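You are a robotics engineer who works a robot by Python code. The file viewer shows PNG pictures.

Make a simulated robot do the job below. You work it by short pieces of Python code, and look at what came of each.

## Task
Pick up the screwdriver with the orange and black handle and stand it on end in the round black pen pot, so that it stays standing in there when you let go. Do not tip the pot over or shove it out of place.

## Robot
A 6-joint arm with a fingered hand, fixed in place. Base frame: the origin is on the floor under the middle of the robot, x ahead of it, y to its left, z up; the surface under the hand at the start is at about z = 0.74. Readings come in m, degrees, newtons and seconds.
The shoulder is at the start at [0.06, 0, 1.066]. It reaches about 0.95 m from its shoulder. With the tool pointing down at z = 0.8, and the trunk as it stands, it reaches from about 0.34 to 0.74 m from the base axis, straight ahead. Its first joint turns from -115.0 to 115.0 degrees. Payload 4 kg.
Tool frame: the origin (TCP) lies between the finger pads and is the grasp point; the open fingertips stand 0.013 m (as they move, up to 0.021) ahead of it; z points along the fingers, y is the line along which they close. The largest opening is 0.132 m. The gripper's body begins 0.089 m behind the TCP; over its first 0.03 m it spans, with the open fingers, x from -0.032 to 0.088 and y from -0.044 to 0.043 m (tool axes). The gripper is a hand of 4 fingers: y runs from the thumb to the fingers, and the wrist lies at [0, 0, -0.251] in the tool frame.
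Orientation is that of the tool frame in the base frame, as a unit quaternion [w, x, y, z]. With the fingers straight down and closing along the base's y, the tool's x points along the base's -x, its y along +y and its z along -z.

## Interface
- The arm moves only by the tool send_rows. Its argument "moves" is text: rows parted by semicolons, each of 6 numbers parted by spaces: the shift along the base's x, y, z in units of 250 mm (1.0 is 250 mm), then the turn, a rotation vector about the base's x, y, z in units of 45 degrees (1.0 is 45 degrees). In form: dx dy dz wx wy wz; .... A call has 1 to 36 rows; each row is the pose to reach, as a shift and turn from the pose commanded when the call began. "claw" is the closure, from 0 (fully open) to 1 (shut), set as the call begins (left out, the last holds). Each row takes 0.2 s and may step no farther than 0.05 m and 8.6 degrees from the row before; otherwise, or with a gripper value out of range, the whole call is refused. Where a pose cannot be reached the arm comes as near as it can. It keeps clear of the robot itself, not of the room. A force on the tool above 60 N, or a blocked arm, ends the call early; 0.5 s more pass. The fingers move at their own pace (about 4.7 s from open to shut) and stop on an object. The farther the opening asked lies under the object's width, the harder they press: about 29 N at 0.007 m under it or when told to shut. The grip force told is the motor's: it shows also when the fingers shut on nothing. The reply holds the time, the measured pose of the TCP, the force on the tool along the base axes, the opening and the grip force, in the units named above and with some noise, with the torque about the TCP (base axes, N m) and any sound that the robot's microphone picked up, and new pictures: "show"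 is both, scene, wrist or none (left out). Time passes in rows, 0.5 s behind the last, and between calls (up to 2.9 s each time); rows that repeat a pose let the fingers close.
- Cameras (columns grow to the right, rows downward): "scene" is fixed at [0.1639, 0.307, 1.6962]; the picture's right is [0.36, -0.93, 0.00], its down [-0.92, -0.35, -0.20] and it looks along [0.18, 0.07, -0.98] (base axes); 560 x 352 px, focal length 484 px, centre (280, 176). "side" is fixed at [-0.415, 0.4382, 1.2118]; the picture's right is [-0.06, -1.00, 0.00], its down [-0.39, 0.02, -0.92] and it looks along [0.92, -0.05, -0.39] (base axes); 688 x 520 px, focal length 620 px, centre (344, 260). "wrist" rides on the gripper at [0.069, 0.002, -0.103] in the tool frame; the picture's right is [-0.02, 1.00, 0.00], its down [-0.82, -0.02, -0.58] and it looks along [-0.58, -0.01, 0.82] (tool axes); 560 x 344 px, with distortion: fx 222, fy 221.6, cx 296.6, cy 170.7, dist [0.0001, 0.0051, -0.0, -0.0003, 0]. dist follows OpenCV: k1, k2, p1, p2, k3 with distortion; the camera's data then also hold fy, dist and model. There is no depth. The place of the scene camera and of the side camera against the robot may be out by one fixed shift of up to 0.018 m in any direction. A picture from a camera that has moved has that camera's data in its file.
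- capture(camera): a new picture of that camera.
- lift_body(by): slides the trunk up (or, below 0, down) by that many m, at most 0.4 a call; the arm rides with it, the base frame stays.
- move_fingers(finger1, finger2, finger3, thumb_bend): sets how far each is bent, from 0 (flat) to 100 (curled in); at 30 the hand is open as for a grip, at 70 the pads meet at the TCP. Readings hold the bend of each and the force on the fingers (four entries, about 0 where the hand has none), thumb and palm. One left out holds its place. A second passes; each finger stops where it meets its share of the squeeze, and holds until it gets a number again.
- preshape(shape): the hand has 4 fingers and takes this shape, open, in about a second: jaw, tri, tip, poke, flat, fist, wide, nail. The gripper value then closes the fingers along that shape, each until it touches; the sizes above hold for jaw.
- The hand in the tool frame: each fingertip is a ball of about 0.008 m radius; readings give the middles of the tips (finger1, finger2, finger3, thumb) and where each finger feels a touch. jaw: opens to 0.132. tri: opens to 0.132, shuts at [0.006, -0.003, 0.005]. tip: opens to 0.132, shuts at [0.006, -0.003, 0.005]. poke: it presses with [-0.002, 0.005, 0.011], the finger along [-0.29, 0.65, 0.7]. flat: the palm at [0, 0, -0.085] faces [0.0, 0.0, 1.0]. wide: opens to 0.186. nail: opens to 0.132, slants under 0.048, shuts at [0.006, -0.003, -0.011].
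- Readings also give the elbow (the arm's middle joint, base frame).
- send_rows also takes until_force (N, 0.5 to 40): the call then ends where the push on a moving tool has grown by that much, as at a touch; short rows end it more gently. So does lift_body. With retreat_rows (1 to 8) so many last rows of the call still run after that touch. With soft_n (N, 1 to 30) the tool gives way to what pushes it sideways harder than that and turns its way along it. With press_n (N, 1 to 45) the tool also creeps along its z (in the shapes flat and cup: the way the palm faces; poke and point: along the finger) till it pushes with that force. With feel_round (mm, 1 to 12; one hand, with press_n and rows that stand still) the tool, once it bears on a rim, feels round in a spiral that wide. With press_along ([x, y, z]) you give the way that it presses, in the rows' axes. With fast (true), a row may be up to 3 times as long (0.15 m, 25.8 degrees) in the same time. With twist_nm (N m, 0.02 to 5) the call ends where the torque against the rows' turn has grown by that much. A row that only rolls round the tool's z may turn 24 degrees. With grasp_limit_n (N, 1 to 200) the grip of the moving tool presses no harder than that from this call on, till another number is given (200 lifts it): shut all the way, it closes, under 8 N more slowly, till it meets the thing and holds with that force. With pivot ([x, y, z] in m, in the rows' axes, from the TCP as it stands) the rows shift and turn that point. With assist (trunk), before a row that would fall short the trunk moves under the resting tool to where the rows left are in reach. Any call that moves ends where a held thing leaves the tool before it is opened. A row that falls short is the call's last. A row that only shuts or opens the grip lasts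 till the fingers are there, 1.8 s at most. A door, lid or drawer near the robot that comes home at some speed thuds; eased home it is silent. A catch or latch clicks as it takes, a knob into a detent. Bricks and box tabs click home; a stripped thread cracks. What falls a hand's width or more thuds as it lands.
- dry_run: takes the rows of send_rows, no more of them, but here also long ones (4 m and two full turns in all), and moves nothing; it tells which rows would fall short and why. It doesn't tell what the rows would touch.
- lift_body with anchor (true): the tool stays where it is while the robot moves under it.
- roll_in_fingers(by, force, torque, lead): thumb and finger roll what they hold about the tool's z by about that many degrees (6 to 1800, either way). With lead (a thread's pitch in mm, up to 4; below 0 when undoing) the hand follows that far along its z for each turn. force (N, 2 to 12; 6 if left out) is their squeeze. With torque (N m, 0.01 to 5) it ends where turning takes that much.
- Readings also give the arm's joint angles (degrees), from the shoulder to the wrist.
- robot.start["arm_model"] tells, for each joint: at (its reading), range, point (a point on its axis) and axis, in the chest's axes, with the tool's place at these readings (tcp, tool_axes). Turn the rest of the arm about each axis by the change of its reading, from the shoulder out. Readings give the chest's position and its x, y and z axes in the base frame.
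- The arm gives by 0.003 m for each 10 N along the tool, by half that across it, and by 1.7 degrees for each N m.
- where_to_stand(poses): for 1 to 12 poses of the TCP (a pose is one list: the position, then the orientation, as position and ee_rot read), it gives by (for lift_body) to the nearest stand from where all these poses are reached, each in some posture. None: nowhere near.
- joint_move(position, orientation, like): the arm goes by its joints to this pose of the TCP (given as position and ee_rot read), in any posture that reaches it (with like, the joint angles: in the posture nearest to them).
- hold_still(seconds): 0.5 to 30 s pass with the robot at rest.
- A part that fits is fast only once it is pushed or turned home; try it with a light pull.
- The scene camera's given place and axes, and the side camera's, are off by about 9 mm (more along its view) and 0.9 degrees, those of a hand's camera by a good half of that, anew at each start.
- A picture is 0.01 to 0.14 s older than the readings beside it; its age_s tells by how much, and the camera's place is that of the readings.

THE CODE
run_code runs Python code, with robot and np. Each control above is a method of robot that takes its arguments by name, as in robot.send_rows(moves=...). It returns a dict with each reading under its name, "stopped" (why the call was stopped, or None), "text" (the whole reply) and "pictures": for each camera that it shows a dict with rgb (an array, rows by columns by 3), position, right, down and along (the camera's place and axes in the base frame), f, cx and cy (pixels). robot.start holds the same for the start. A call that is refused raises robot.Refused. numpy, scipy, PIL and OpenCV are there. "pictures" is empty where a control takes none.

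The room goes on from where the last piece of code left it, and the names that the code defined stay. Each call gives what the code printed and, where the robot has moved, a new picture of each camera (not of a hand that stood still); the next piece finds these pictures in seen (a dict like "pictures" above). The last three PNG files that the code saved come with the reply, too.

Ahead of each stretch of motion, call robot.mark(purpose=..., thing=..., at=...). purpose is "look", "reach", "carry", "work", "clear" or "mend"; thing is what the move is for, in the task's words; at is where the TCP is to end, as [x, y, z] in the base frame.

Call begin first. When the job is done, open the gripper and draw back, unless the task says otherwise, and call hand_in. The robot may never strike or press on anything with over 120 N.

Request:
begin()

```text
The code runs in /workdir/runs/start0.
time_s: 0.0
position: [0.5114, 0.2234, 1.1306]
ee_rot: [0.0, 0.0, 1.0, 0.0]
ft_force: [-0.4, -0.5, -0.9]
wrist_torque: [-0.01, 0.02, 0.0]
gripper_width: 0.1318
grip_force: 0.1
shape: jaw
bend: [30.0, 30.0, 30.0, 30.0]
finger forces: [0.0, 0.1, 0.1, 0.1, 0.1, 0.0]
fingertips: [[0.0174, 0.0736, 0.0048], [-0.0181, 0.0744, 0.0047], [-0.0174, -0.0743, 0.0044], [0.0171, -0.0741, 0.0053]]
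joint angles: [-26.3, 25.5, 0.0, 75.5, 0.0, 79.0, -63.7]
elbow: [0.2363, 0.0908, 1.3994]
trunk travel left (down, up): [-0.773, 0.217]
chest position: [0.0, 0.0009, 1.067]
chest axes: [[1.0, 0.0004, 0.0], [-0.0004, 1.0, 0.0], [0.0, 0.0, 1.0]]
at 0 s; pictures: scene, wrist, side
```

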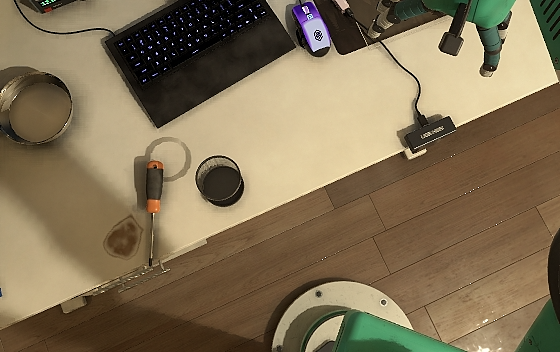

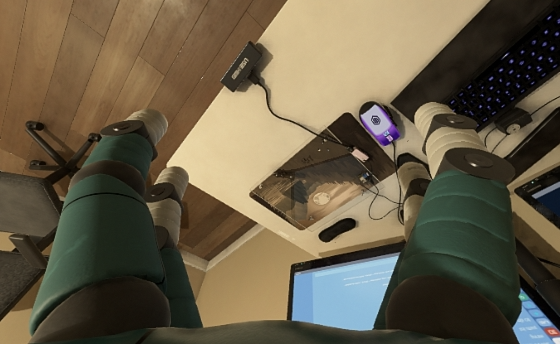

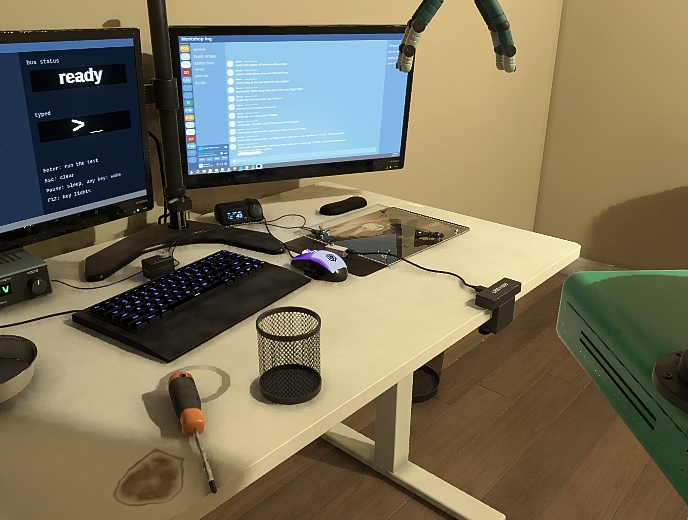

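```python
from PIL import Image
import cv2
print(robot.start.keys())
print(robot.start['arm_model'])
P=robot.start['pictures']
for k,p in P.items():
    print(k,{a:b for a,b in p.items() if a!='rgb'})
def crop(p,box,s,name):
    im=Image.fromarray(np.array(p['rgb']).astype(np.uint8)).crop(box)
    im=im.resize((im.width*s,im.height*s),Image.BICUBIC); im.save(name)
crop(P['scene'],(100,130,280,290),6,'a.png')
crop(P['side'],(130,290,350,510),5,'b.png')
```

```text
dict_keys(['stopped', 'text', 'time_s', 'position', 'ee_rot', 'ft_force', 'wrist_torque', 'gripper_width', 'grip_force', 'shape', 'bend', 'finger forces', 'fingertips', 'joint angles', 'elbow', 'trunk travel left (down, up)', 'chest position', 'chest axes', 'pictures', 'arm_model'])
{'at': [-26.35, 25.49, 0.0, 75.51, -0.01, 78.99, -63.68], 'range': [[-112.0, 112.0], [-18.0, 155.0], [0.0, 0.0], [2.0, 147.0], [-164.0, 164.0], [-115.0, 115.0], [-172.0, 172.0]], 'point': [[0.06, 0.0, -0.1], [0.06, 0.0, 0.0], [0.1051, 0.0223, 0.1056], [0.2405, 0.0894, 0.3358], [0.3314, 0.1344, 0.3541], [0.5109, 0.2233, 0.3151], [0.5109, 0.2233, 0.2451]], 'axis': [[0.0, 0.0, -1.0], [-0.4438, 0.8961, 0.0], [0.0, 0.0, 0.0], [-0.4438, 0.8961, 0.0], [0.8796, 0.4356, -0.1909], [-0.4438, 0.8961, -0.0001], [0.0001, -0.0001, -1.0]], 'slides': [False, False, False, False, False, False, False], 'tcp': [0.5109, 0.2233, 0.0638], 'tool_axes': [[-1.0, -0.0004, -0.0001], [-0.0004, 1.0, -0.0001], [0.0001, -0.0001, -1.0]]}
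scene {'position': array([0.1639, 0.307 , 1.6962]), 'right': array([ 0.3566, -0.9343,  0.    ]), 'down': array([-0.9162, -0.3497, -0.1955]), 'along': array([ 0.1826,  0.0697, -0.9807]), 'f': 483.6, 'cx': 280.0, 'cy': 176.0, 'age_s': 0.111}
wrist {'position': array([0.442 , 0.2235, 1.2338]), 'right': array([ 2.550e-02,  9.997e-01, -1.000e-04]), 'down': array([ 0.8164, -0.0208,  0.5771]), 'along': array([ 0.5769, -0.0148, -0.8167]), 'f': 222.0, 'cx': 296.6, 'cy': 170.7, 'fy': 221.6, 'dist': array([ 0.0001,  0.0051, -0.    , -0.0003,  0.    ]), 'model': 'radial', 'age_s': 0.017}
side {'position': array([-0.415 ,  0.4382,  1.2118]), 'right': array([-0.0588, -0.9983,  0.    ]), 'down': array([-0.3873,  0.0228, -0.9217]), 'along': array([ 0.9201, -0.0542, -0.388 ]), 'f': 620.5, 'cx': 344.0, 'cy': 260.0, 'age_s': 0.116}
at 0 s; pictures: a.png, b.png
```

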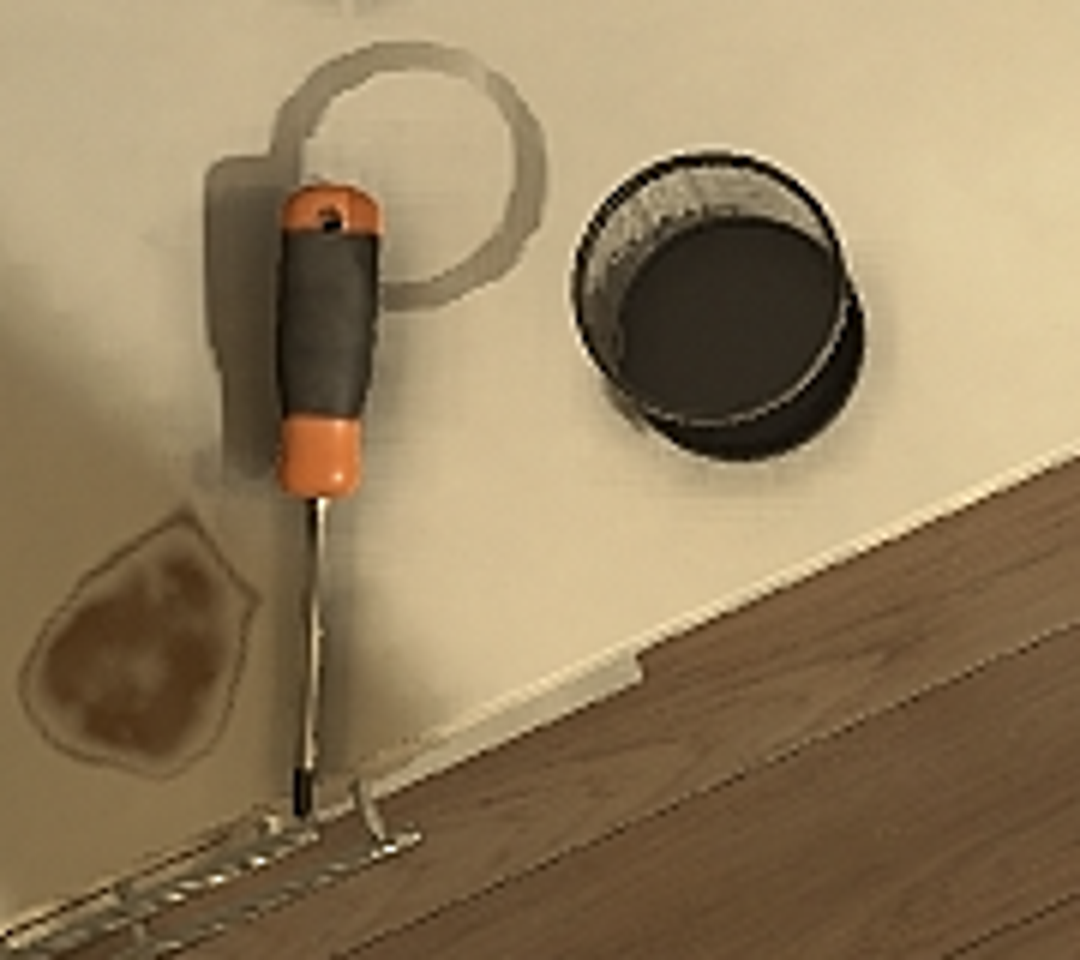

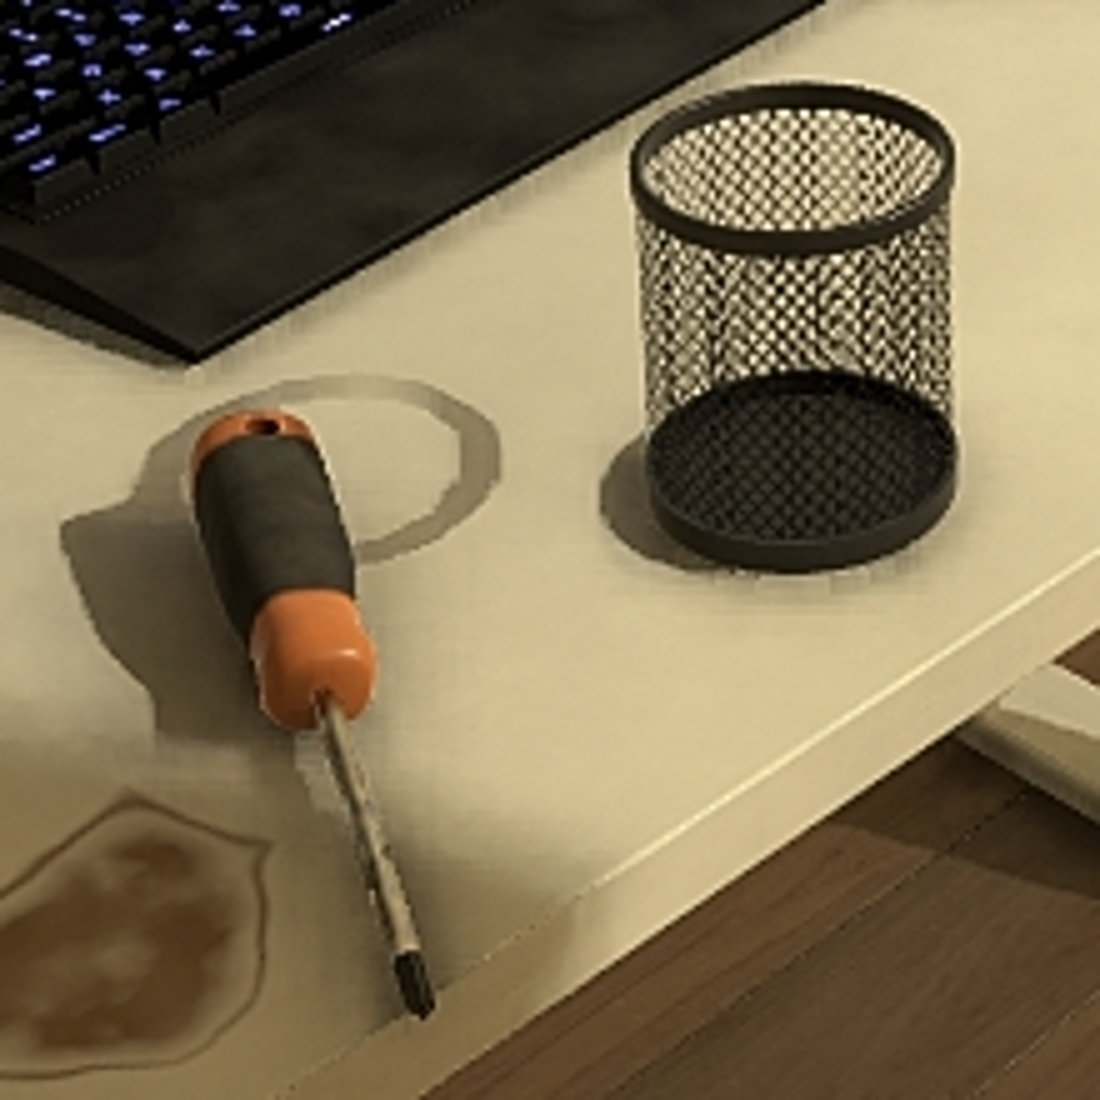

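```python
def ray(p,u,v):
    d=np.array(p['along'])+np.array(p['right'])*(u-p['cx'])/p['f']+np.array(p['down'])*(v-p['cy'])/p.get('fy',p['f'])
    return np.array(p['position']),d/np.linalg.norm(d)
def onz(p,u,v,z):
    o,d=ray(p,u,v); return o+d*(z-o[2])/d[2]
def tri(*rs):
    A=0;b=0
    for o,d in rs:
        M=np.eye(3)-np.outer(d,d);A=A+M;b=b+M@o
    x=np.linalg.solve(A,b)
    return x,[np.linalg.norm(np.cross(x-o,d)) for o,d in rs]
def proj(p,X):
    X=np.array(X)-p['position'];z=X@p['along']
    return np.stack([p['cx']+p['f']*(X@p['right'])/z,p['cy']+p.get('fy',p['f'])*(X@p['down'])/z],-1)
np.set_printoptions(precision=4,suppress=True)
sc=lambda x,y:(100+x/6,130+y/6); sd=lambda x,y:(130+x/5,290+y/5)
pairs={'tip':((302,815),(424,1015)),'hole':((330,218),(262,427)),'neck':((319,497),(324,703)),'potrim':((711,287),(793,160)),'potbase':((742,338),(803,475)),'kbd':(None,(195,360))}
for k,(a,b) in pairs.items():
    if a is None: A=(158,127.5)
    else: A=sc(*a)
    print(k,tri(ray(P['scene'],*A),ray(P['side'],*sd(*b))), onz(P['scene'],*A,.75),onz(P['side'],*sd(*b),.75))
for n,xy,z in [('butt',(331,184),.757),('hl',(279,300),.757),('hr',(380,300),.757),('nl',(279,470),.757),('nr',(360,470),.757),('rl',(571,287),.84),('rr',(850,287),.84),('blk0',(330,232),.757),('blk1',(322,418),.757)]:
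    print(n,onz(P['scene'],*sc(*xy),z))
tips=np.array(robot.start['fingertips'])*[-1,1,-1]+robot.start['position']
print(tips,proj(P['scene'],tips),proj(P['side'],tips),proj(P['wrist'],tips))
crop(P['scene'],(350,0,530,100),6,'a.png')
crop(P['side'],(380,0,540,100),6,'b.png')
```

```text
tip (array([0.0861, 0.5436, 0.7449]), [np.float64(0.002131674805161649), np.float64(0.0021316748051619793)]) [0.0865 0.5445 0.75  ] [0.08   0.5403 0.75  ]
hole (array([0.2669, 0.6062, 0.7706]), [np.float64(0.0022011561552207353), np.float64(0.0022011561552206117)]) [0.2692 0.6152 0.75  ] [0.2977 0.6116 0.75  ]
neck (array([0.1822, 0.5788, 0.7496]), [np.float64(0.0020582968566503794), np.float64(0.002058296856650359)]) [0.1822 0.5808 0.75  ] [0.181  0.5765 0.75  ]
potrim (array([0.2811, 0.4693, 0.8353]), [np.float64(0.001898505137012629), np.float64(0.0018985051370125283)]) [0.2929 0.4875 0.75  ] [0.4379 0.474  0.75  ]
potbase (array([0.2815, 0.4705, 0.7407]), [np.float64(0.0024677311144462857), np.float64(0.0024677311144463295)]) [0.2806 0.4713 0.75  ] [0.2669 0.4674 0.75  ]
kbd (array([0.3471, 0.6424, 0.7416]), [np.float64(0.002593916179643108), np.float64(0.002593916179642762)]) [0.3456 0.6422 0.75  ] [0.3323 0.636  0.75  ]
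butt [0.2792 0.6173 0.757 ]
hl [0.2371 0.6175 0.757 ]
hr [0.249  0.5864 0.757 ]
nl [0.1855 0.5945 0.757 ]
nr [0.195  0.5699 0.757 ]
rl [0.2656 0.5096 0.84  ]
rr [0.2955 0.4313 0.84  ]
blk0 [0.2641 0.611  0.757 ]
blk1 [0.2062 0.5884 0.757 ]
[[0.494  0.297  1.1258]
 [0.5295 0.2978 1.1259]
 [0.5288 0.1491 1.1262]
 [0.4943 0.1493 1.1253]] [[379.269   29.5635]
 [387.4577   5.6898]
 [498.4607  44.0745]
 [490.484   68.0798]] [[405.8884  64.8039]
 [401.7046  62.367 ]
 [501.6922  61.6426]
 [508.5636  64.554 ]] [[438.4173 130.2024]
 [420.1437 182.9813]
 [181.4059 187.1385]
 [161.7259 136.7354]]
at 0 s; pictures: a.png, b.png
```

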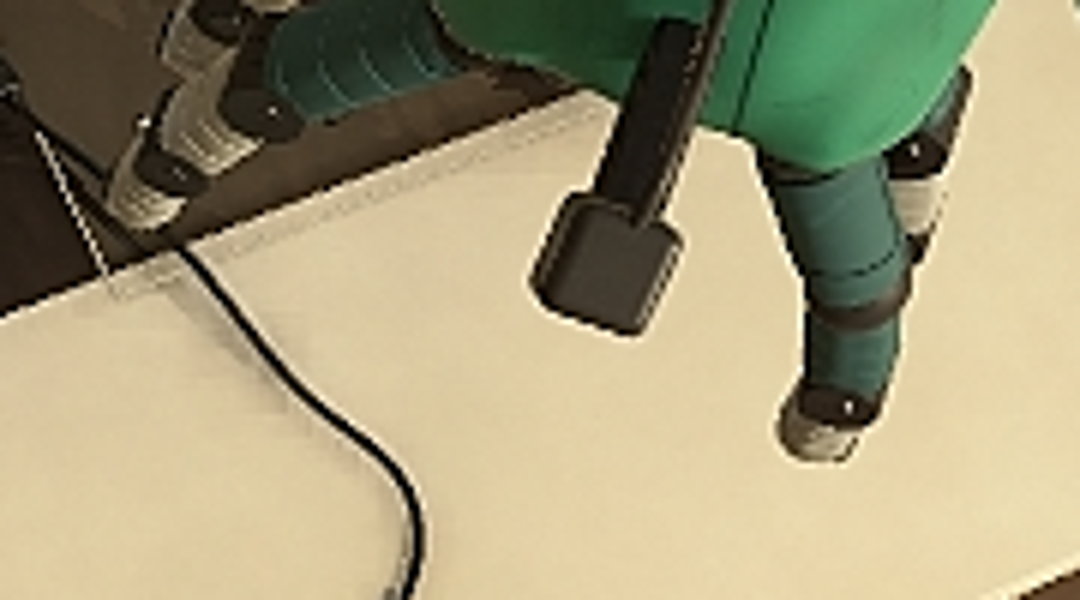

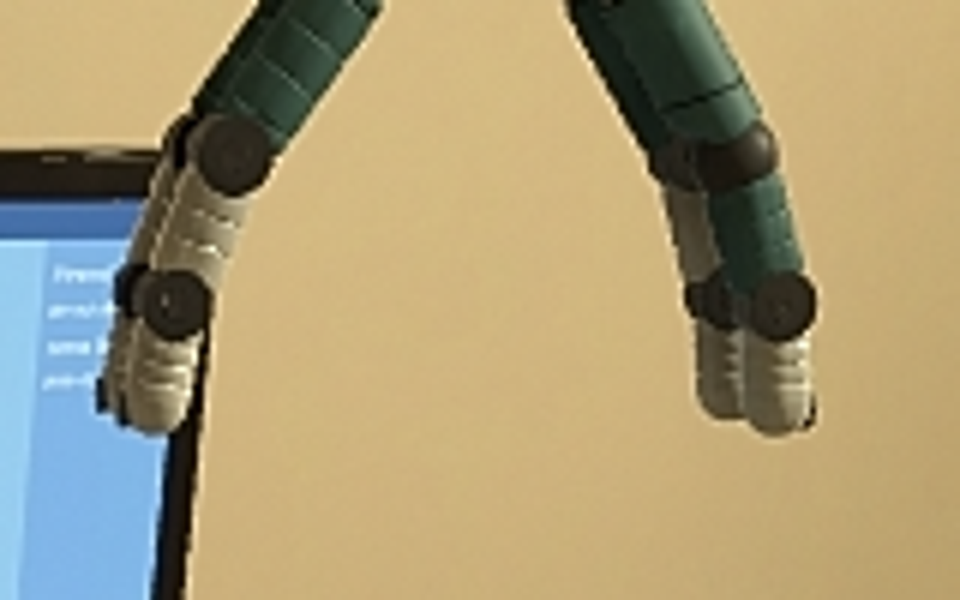

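```python
from scipy.spatial.transform import Rotation as Rot, Slerp
from scipy.optimize import least_squares
AM=robot.start['arm_model']
def fk(q,cz=1.067,allp=False):
    R=np.eye(3);t=np.zeros(3);pts=[]
    for i in range(7):
        a=np.array(AM['axis'][i]);p=np.array(AM['point'][i])
        pts.append(R@p+t+[0,0,cz])
        if i==2: continue
        Ri=Rot.from_rotvec(a/np.linalg.norm(a)*np.radians(q[i]-AM['at'][i])).as_matrix()
        t=t+R@(p-Ri@p);R=R@Ri
    X=R@np.array(AM['tcp'])+t+[0,0,cz];RR=R@np.array(AM['tool_axes']).T
    return (X,RR,pts) if allp else (X,RR)
def ik(X,R,q0,cz=1.067):
    idx=[0,1,3,4,5,6]
    def f(v):
        q=np.zeros(7);q[idx]=v;x,r=fk(q,cz)
        return np.r_[x-X,0.3*Rot.from_matrix(r@R.T).as_rotvec(),1e-6*(v-np.array(q0)[idx])]
    s=least_squares(f,np.array(q0)[idx]);q=np.zeros(7);q[idx]=s.x
    return q,np.linalg.norm(s.fun[:6])
R0=np.diag([-1.,1,-1])
Rz=lambda a:Rot.from_euler('z',a,degrees=True).as_matrix()
Ry=lambda a:Rot.from_euler('y',a,degrees=True).as_matrix()
def ori(az,pitch,up):  # az: azimuth of butt at pitch 0; pitch: how far the tip is turned down
    return Rz(az)@Ry(-pitch)@(Rz(180) if up else np.eye(3))@R0
G=np.array([0.238,0.597,0.763]);POT=np.array([0.284,0.468,0.74])
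for up in (0,1):
  for az in (0,21,40,65,90,110):
    q,e=ik(G,ori(21,0,up),[-74,67,0,64,0,49,143 if up else -37])
    qs=[q]
    A=G+[0,0,.10];B=POT+[0.05*np.cos(np.radians(az)),0.05*np.sin(np.radians(az)),0.27]
    for s in np.linspace(0,1,21):
        q,e=ik(A+(B-A)*s,ori(21+(az-21)*s,70*s,up),q);qs.append(q)
    q,e=ik(B-[0,0,.125],ori(az,70,up),q);qs.append(q)
    qs=np.array(qs)
    print(up,az,'start',qs[0].round(),'above',qs[-2].round(),'end',qs[-1].round(),'min j6',np.abs(qs[:,5]).min().round(),'maxstep',np.abs(np.diff(qs[1:-1],axis=0)).max().round())
```

```text
0 0 start [-73.  67.   0.  64.  -0.  49. -38.] above [-85.  41.   0. 108. -83.  71.  58.] end [-85.  57.   0. 106. -88.  70.  72.] min j6 41.0 maxstep 7.0
0 21 start [-73.  67.   0.  64.  -0.  49. -38.] above [ -83.   36.    0.  122. -109.   61.   68.] end [ -83.   54.    0.  120. -116.   67.   85.] min j6 35.0 maxstep 8.0
0 40 start [-73.  67.   0.  64.  -0.  49. -38.] above [ -77.   33.    0.  132. -138.   58.   79.] end [ -77.   53.    0.  130. -144.   72.   92.] min j6 28.0 maxstep 11.0
0 65 start [-73.  67.   0.  64.  -0.  49. -38.] above [ -64.   31.    0.  137. -181.   58.   90.] end [ -64.   53.    0.  134. -181.   77.   90.] min j6 19.0 maxstep 19.0
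0 90 start [-73.  67.   0.  64.  -0.  49. -38.] above [ -52.   33.    0.  131. -224.   58.  102.] end [ -52.   53.    0.  129. -218.   72.   89.] min j6 10.0 maxstep 36.0
0 110 start [-73.  67.   0.  64.  -0.  49. -38.] above [ -46.   36.    0.  121. -254.   62.  113.] end [ -46.   54.    0.  119. -247.   67.   97.] min j6 4.0 maxstep 72.0
1 0 start [-73.  67.   0.  64.  -0.  49. 142.] above [-85.  41.   0. 108. -83.  71. 238.] end [-85.  57.   0. 106. -88.  70. 252.] min j6 41.0 maxstep 7.0
1 21 start [-73.  67.   0.  64.  -0.  49. 142.] above [ -83.   36.    0.  122. -109.   61.  248.] end [ -83.   54.    0.  120. -116.   67.  265.] min j6 35.0 maxstep 8.0
1 40 start [-73.  67.   0.  64.  -0.  49. 142.] above [ -77.   33.    0.  132. -138.   58.  259.] end [ -77.   53.    0.  130. -144.   72.  272.] min j6 28.0 maxstep 11.0
1 65 start [-73.  67.   0.  64.  -0.  49. 142.] above [ -64.   31.    0.  137. -181.   58.  270.] end [ -64.   53.    0.  134. -181.   77.  270.] min j6 19.0 maxstep 19.0
1 90 start [-73.  67.   0.  64.  -0.  49. 142.] above [ -52.   33.    0.  131. -224.   58.  282.] end [ -52.   53.    0.  129. -218.   72.  269.] min j6 10.0 maxstep 36.0
1 110 start [-73.  67.   0.  64.  -0.  49. 142.] above [ -46.   36.    0.  121. -254.   62.  293.] end [ -46.   54.    0.  119. -247.   67.  277.] min j6 4.0 maxstep 72.0
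at 0 s; pictures: none, as the robot has not moved
```

```python
cur={'X':np.array([0.511,0.2234,1.1306]),'R':R0.copy()}
def q2R(q): return Rot.from_quat([q[1],q[2],q[3],q[0]]).as_matrix()
def rows(poses):
    return '; '.join(' '.join('%.5f'%v for v in np.r_[(X-cur['X'])/.25,np.degrees(Rot.from_matrix(R@cur['R'].T).as_rotvec())/45]) for X,R in poses)
def steps(poses):
    pp=[(cur['X'],cur['R'])]+list(poses)
    return max(np.linalg.norm(a[0]-b[0]) for a,b in zip(pp,pp[1:])),max(np.degrees(Rot.from_matrix(a[1]@b[1].T).magnitude()) for a,b in zip(pp,pp[1:]))
def bez(C,s):
    C=[np.array(c,float) for c in C]
    while len(C)>1: C=[a+(b-a)*s for a,b in zip(C,C[1:])]
    return C[0]
ease=lambda t:0.5-0.5*np.cos(np.pi*t)
def path(C,R,n):
    sl=Slerp([0,1],Rot.from_matrix([cur['R'],R]))
    return [(bez([cur['X']]+list(C),ease(i/n)),sl(ease(i/n)).as_matrix()) for i in range(1,n+1)]
log=[]
def go(poses,**k):
    r=robot.send_rows(moves=rows(poses),**k)
    if r['stopped']: cur['X']=np.array(r['position']);cur['R']=q2R(r['ee_rot'])
    else: cur['X'],cur['R']=np.array(poses[-1][0]),poses[-1][1]
    print(r['text']);log.append(r);return r
pre=np.array([0.238,0.597,0.865])
pp=path([pre+[0,0,.16],pre],ori(21,0,0),20)
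print(steps(pp));d=robot.dry_run(moves=rows(pp));print(d['text'])
robot.mark(purpose='reach',thing='screwdriver with the orange and black handle',at=[0.238,0.597,0.763])
r1=go(pp,claw=0.45)
```

```text
(np.float64(0.04968194551455535), np.float64(1.6425618829224276))
every row is in reach
fingertips at the last pose, as now bent (base frame): [[0.195, 0.66, 0.86], [0.228, 0.672, 0.86], [0.281, 0.534, 0.86], [0.248, 0.521, 0.86]]
time_s: 4.3
position: [0.2371, 0.5969, 0.8653]
ee_rot: [-0.001, -0.181, 0.984, -0.003]
ft_force: [-0.1, 0.0, -0.7]
wrist_torque: [0.0, 0.0, 0.0]
gripper_width: 0.072
grip_force: 0.1
shape: jaw
bend: [48.0, 48.0, 48.0, 48.0]
finger forces: [0.0, 0.0, 0.0, 0.0, 0.1, 0.0]
fingertips: [[0.0182, 0.0442, 0.0051], [-0.0186, 0.044, 0.0055], [-0.0185, -0.0443, 0.0057], [0.0179, -0.0431, 0.0055]]
joint angles: [-73.4, 57.8, 0.0, 63.9, 0.0, 58.6, -37.3]
elbow: [0.162, 0.3353, 1.241]
joints allow a turn about the tool's z of: [210.0, -130.0]
trunk travel left (down, up): [-0.773, 0.217]
chest position: [0.0, 0.0009, 1.067]
chest axes: [[1.0, 0.0, 0.0], [0.0, 1.0, 0.0], [0.0, 0.0, 1.0]]
at 4 s; pictures: scene, wrist, side
```

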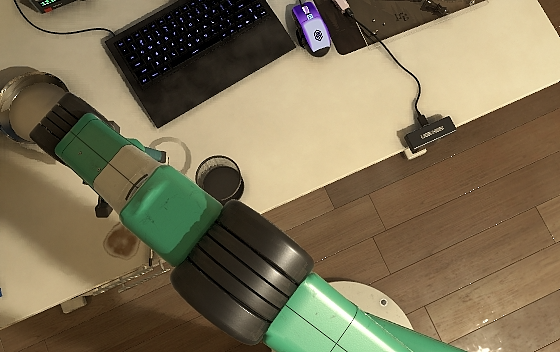

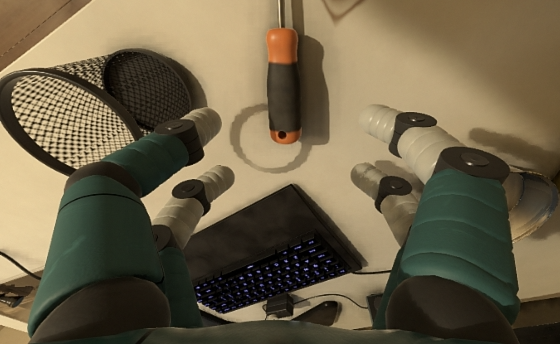

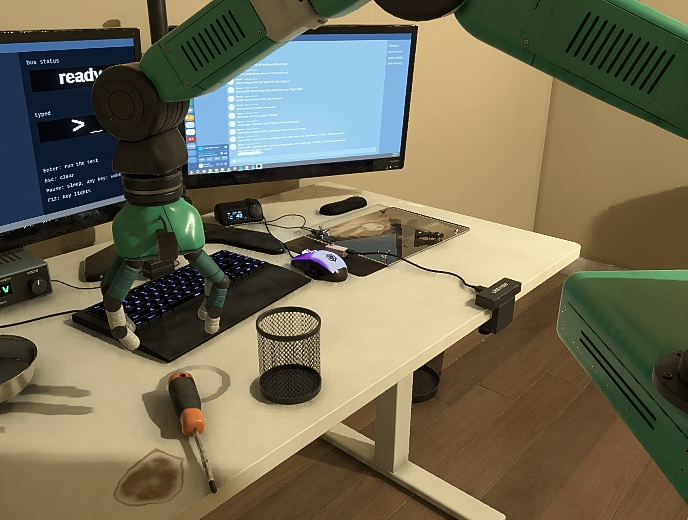

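```python
S1=dict(seen);W=S1['wrist']
print({a:b for a,b in W.items() if a!='rgb'})
tips=np.array(r1['fingertips'])@q2R(r1['ee_rot']).T+r1['position']
print(proj(W,tips),proj(S1['side'],tips))
crop(W,(170,0,420,220),5,'a.png')
crop(W,(0,30,220,200),5,'b.png')
crop(S1['side'],(90,220,250,370),6,'c.png')
```

```text
{'position': array([0.1736, 0.5745, 0.9692]), 'right': array([-0.3309,  0.9436, -0.0051]), 'down': array([0.7713, 0.2735, 0.5747]), 'along': array([ 0.5437,  0.1863, -0.8183]), 'f': 222.0, 'cx': 296.6, 'cy': 170.7, 'fy': 221.6, 'dist': array([ 0.0001,  0.0051, -0.    , -0.0003,  0.    ]), 'model': 'radial', 'age_s': 0.039}
[[380.9486 126.3084]
 [369.0452 181.0085]
 [228.048  183.6804]
 [216.235  130.607 ]] [[139.2818 339.1617]
 [135.3444 325.0267]
 [210.2127 310.5318]
 [216.2675 323.5768]]
at 4 s; pictures: a.png, b.png, c.png
```

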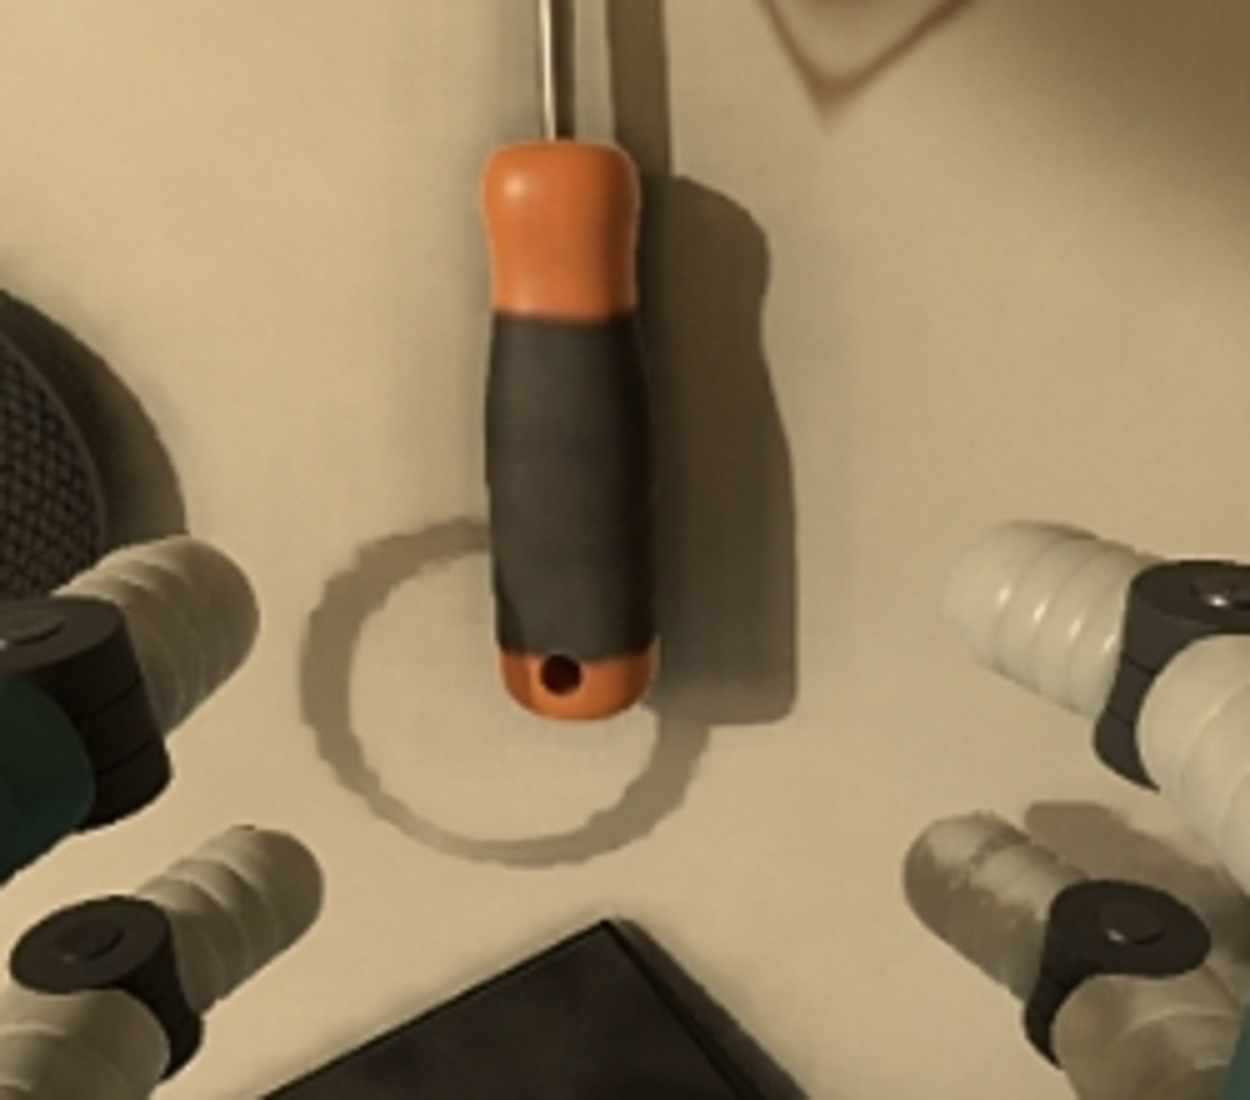

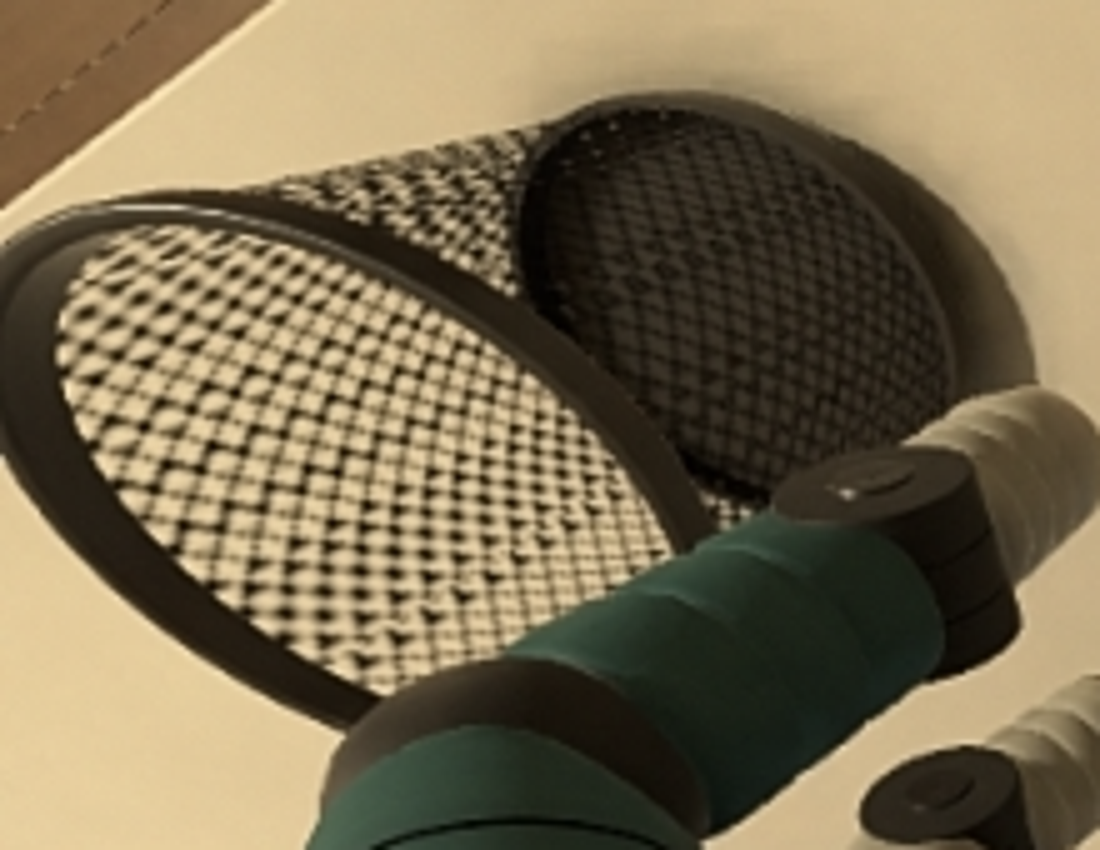

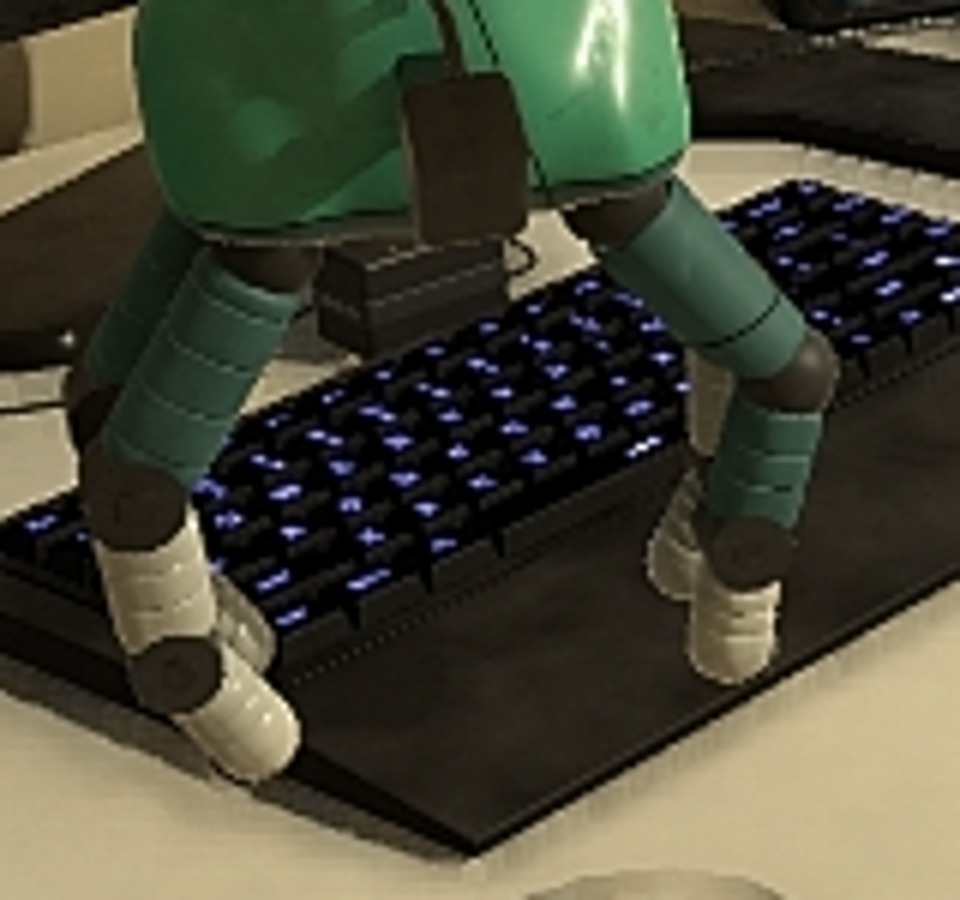

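```python
wa=lambda x,y:(170+x/5,y/5); wb=lambda x,y:(x/5,30+y/5)
def corr(p,d):
    A=np.array([p['right'],p['down'],p['along']]).T
    B=A@Rot.from_rotvec(d[3:]).as_matrix()
    q=dict(p);q['position']=np.array(p['position'])+A@d[:3];q['right'],q['down'],q['along']=B.T;return q
def proj(p,X):
    X=np.array(X)-p['position'];z=X@p['along'];x=X@p['right']/z;y=X@p['down']/z
    if 'dist' in p:
        k1,k2,p1,p2,k3=p['dist'];r=x*x+y*y;g=1+k1*r+k2*r*r
        x,y=x*g+2*p1*x*y+p2*(r+2*x*x),y*g+p1*(r+2*y*y)+2*p2*x*y
    return np.stack([p['cx']+p['f']*x,p['cy']+p.get('fy',p['f'])*y],-1)
T0=np.array([[.018,.074,.005],[-.018,.074,.005],[-.018,-.074,.005],[.018,-.074,.005]])@R0.T+robot.start['position']
T1=np.array([[.018,.044,.005],[-.018,.044,.005],[-.018,-.044,.005],[.018,-.044,.005]])@q2R(r1['ee_rot']).T+r1['position']
known=[('sc',T0[0],(374.3,31.5)),('sc',T0[3],(486.5,70.3)),('sd',T0[0],(405.8,67.3)),('sd',T0[3],(509.5,67.5)),('sd',T0[2],(501,65)),
 ('sd',T1[0],(132.8,343)),('sd',T1[1],(129.3,327.5)),('sd',T1[2],(204.3,313.3)),('sd',T1[3],(211.8,327.2)),
 ('w1',T1[0],(375,119.6)),('w1',T1[1],(363.6,175.2)),('w1',T1[2],(222,177.6)),('w1',T1[3],(206,122.6))]
feat={'hole':{'sc':sc(330,218),'sd':sd(262,427),'w1':wa(562,675)},
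 'kbd':{'sc':(158.5,128),'sd':sd(195,362),'w1':wa(608,921)},
 'stain':{'sc':sc(188,510),'sd':sd(130,793)},
 'stain2':{'sc':sc(260,600),'sd':sd(270,845)},
 'ring':{'sc':sc(408,176),'w1':wa(505,695)},
 'mouse':{'sc':(318.5,35.5),'w0':(375.5,120),'sd':(331,258)},
 'hub':{'sc':(432.5,133),'w0':(239.5,68.5),'sd':(499.5,288.5)},
 'tip':{'sc':sc(302,815),'sd':sd(424,1015)}}
feat['stain']['w1']=wa(825,100)
rim={'w1':[wb(*a) for a in [(20,255),(70,220),(140,207),(220,215),(300,238),(400,282),(12,440),(70,535),(160,625),(260,690)]],
 'sc':[sc(*a) for a in [(575,287),(711,155),(846,287),(711,422),(615,193),(806,193),(805,382)]],
 'sd':[sd(*a) for a in [(635,158),(793,84),(951,155),(793,232),(700,216),(885,214)]]}
base={'w1':[wb(*a) for a in [(670,92),(780,118),(870,200),(935,295),(957,370)]],
 'sc':[sc(*a) for a in [(865,338),(742,462),(828,425)]],'sd':[sd(*a) for a in [(803,573),(700,550),(900,552)]]}
names=list(feat)
def cams(v): return {'sc':corr(P['scene'],v[:6]),'sd':corr(P['side'],v[6:12]),'w1':corr(W,v[12:18]),'w0':corr(P['wrist'],v[12:18])}
th=np.linspace(0,2*np.pi,361)
def circ(x,y,z,r): return np.c_[x+r*np.cos(th),y+r*np.sin(th),z+0*th]
def cdist(uv,pts):
    out=[]
    for a in pts:
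        i=np.argmin(np.linalg.norm(uv[:-1]-a,axis=1));t=uv[i+1]-uv[i];t/=np.linalg.norm(t);e=np.array(a)-uv[i];out.append(t[0]*e[1]-t[1]*e[0])
    return np.array(out)
def res(v):
    C=cams(v);r=[v[:18]/np.r_[[.01]*3,[.012]*3,[.01]*3,[.012]*3,[.004]*3,[.007]*3]]
    for c,X,uv in known:r.append((proj(C[c],X)-uv)/1.0)
    for i,n in enumerate(names):
        for c,uv in feat[n].items(): r.append((proj(C[c],v[24+3*i:27+3*i])-uv)/(2 if n=='ring' else .8))
        if n in('stain','stain2','ring'): r.append([(v[26+3*i]-v[20])/.0007])
    for c in rim:
        r.append(cdist(proj(C[c],circ(v[18],v[19],v[21],v[22])),rim[c])/1.0)
        r.append(cdist(proj(C[c],circ(v[18],v[19],v[20]+.0005,v[23])),base[c])/1.0)
    return np.concatenate(r)
C0=cams(np.zeros(18))
v0=np.r_[np.zeros(18),.281,.47,.74,.838,.041,.041,np.concatenate([tri(*[ray(C0[c],*uv) for c,uv in feat[n].items()])[0] for n in names])]
s=least_squares(res,v0,x_scale=.01);V=s.x;C=cams(V)
sig=np.sqrt(np.diag(np.linalg.inv(s.jac.T@s.jac)))
print(V[:18].reshape(3,6),'\npot',V[18:24],sig[18:24],'rms',np.sqrt(np.mean(s.fun**2)),np.abs(s.fun).max())
for i,n in enumerate(names):print(n,V[24+3*i:27+3*i])
print('neck',tri(ray(C['sc'],*sc(319,497)),ray(C['sd'],*sd(324,703))))
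for z in (V[20]+.016,):
  for n,a,b in [('butt',(331,184),(578,715)),('blk0',(330,234),(577,645)),('blk1',(322,418),(565,312)),('neck',(319,497),(558,143)),('L',(380,300),(487,520)),('R',(279,300),(655,520))]:
    print(n,onz(C['sc'],*sc(*a),z),onz(C['w1'],*wa(*b),z))
```

```text
[[ 0.0043 -0.005   0.0082 -0.0025  0.006  -0.0021]
 [ 0.001  -0.0001  0.0102  0.0056  0.0032 -0.0082]
 [ 0.0035  0.0028  0.0008 -0.0085  0.0015 -0.0014]] 
pot [0.2877 0.4617 0.7416 0.8374 0.0392 0.0394] [0.0009 0.0007 0.0013 0.0008 0.0004 0.0007] rms 0.5768934489677003 1.995058833042342
hole [0.2731 0.5975 0.7715]
kbd [0.3519 0.6327 0.7425]
stain [0.1698 0.6106 0.7418]
stain2 [0.1518 0.5767 0.7416]
ring [0.2976 0.5892 0.7416]
mouse [0.6419 0.395  0.7772]
hub [0.5344 0.1123 0.761 ]
tip [0.0942 0.5352 0.7454]
neck (array([0.1893, 0.5701, 0.7504]), [np.float64(5.5384695173730806e-05), np.float64(5.538469517381299e-05)])
butt [0.2852 0.6062 0.7576] [0.2879 0.6049 0.7576]
blk0 [0.2697 0.5997 0.7576] [0.2723 0.5997 0.7576]
blk1 [0.213  0.5775 0.7576] [0.2129 0.5785 0.7576]
neck [0.1892 0.568  0.7576] [0.1895 0.57   0.7576]
L [0.2554 0.5756 0.7576] [0.2531 0.5752 0.7576]
R [0.2436 0.6063 0.7576] [0.2422 0.6059 0.7576]
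at 4 s; pictures: none, as the robot has not moved
```

```python
G=np.array([0.250,0.5915,0.7605])
robot.mark(purpose='reach',thing='screwdriver with the orange and black handle',at=G.tolist())
pp=path([G+[0,0,.05],G],ori(20.2,4,0),9)
print(steps(pp))
r2=go(pp,show='wrist')
if not r2['stopped'] and np.linalg.norm(r2['ft_force'])<4:
    r3=go([pp[-1]]*2,claw=1.0,grasp_limit_n=20)
Image.fromarray(np.array(r2['pictures']['wrist']['rgb']).astype(np.uint8)).save('a.png')
```

```text
(np.float64(0.018290437647726483), np.float64(0.708342823951051))
time_s: 6.6
position: [0.2506, 0.5891, 0.7719]
ee_rot: [0.04, -0.174, 0.984, -0.006]
ft_force: [0.2, -3.6, 24.5]
wrist_torque: [-1.06, -0.43, -0.11]
gripper_width: 0.0733
grip_force: 0.2
shape: jaw
bend: [48.0, 48.0, 46.0, 46.0]
finger forces: [0.0, 0.1, 13.1, 0.0, 11.1, 0.1]
fingertips: [[0.0182, 0.0442, 0.0051], [-0.0186, 0.044, 0.0055], [-0.0181, -0.0481, 0.0031], [0.0178, -0.0453, 0.0032]]
touch: [-, -, [-0.0188, -0.0467, 0.0097], [0.0191, -0.0439, 0.0092]]
joint angles: [-73.9, 65.1, 0.0, 67.7, -6.1, 46.0, -32.1]
elbow: [0.1614, 0.355, 1.1982]
joints allow a turn about the tool's z of: [200.0, -140.0]
trunk travel left (down, up): [-0.773, 0.217]
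chest position: [-0.0005, -0.0018, 1.0663]
chest axes: [[1.0, 0.0, 0.0008], [0.0, 1.0, 0.002], [-0.0008, -0.002, 1.0]]
at 7 s; pictures: scene, wrist, side, a.png
```

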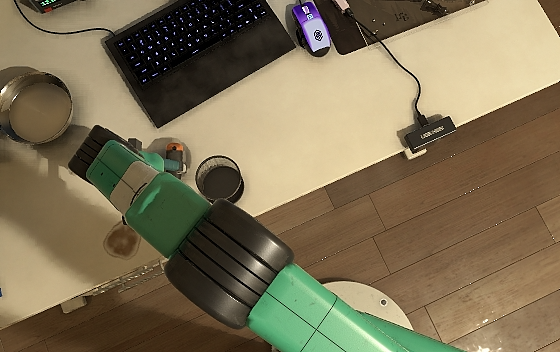

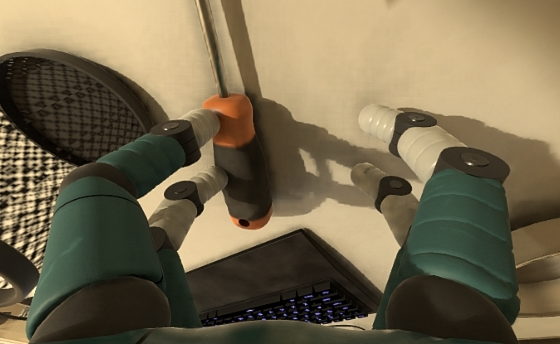

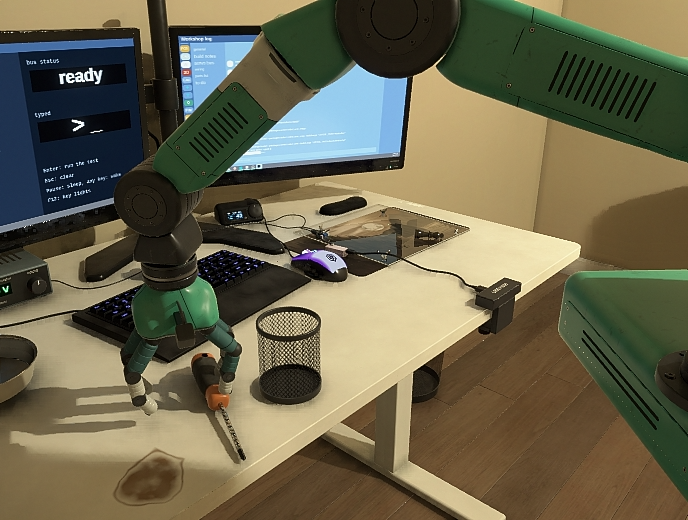

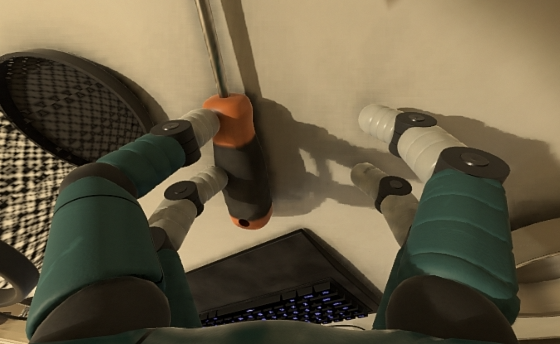

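```python
S2=dict(seen)
crop(S2['wrist'],(140,0,360,260),4,'a.png')
crop(S2['side'],(130,290,350,510),5,'b.png')
crop(S2['scene'],(100,110,280,290),6,'c.png')
```

```text
at 7 s; pictures: a.png, b.png, c.png
```

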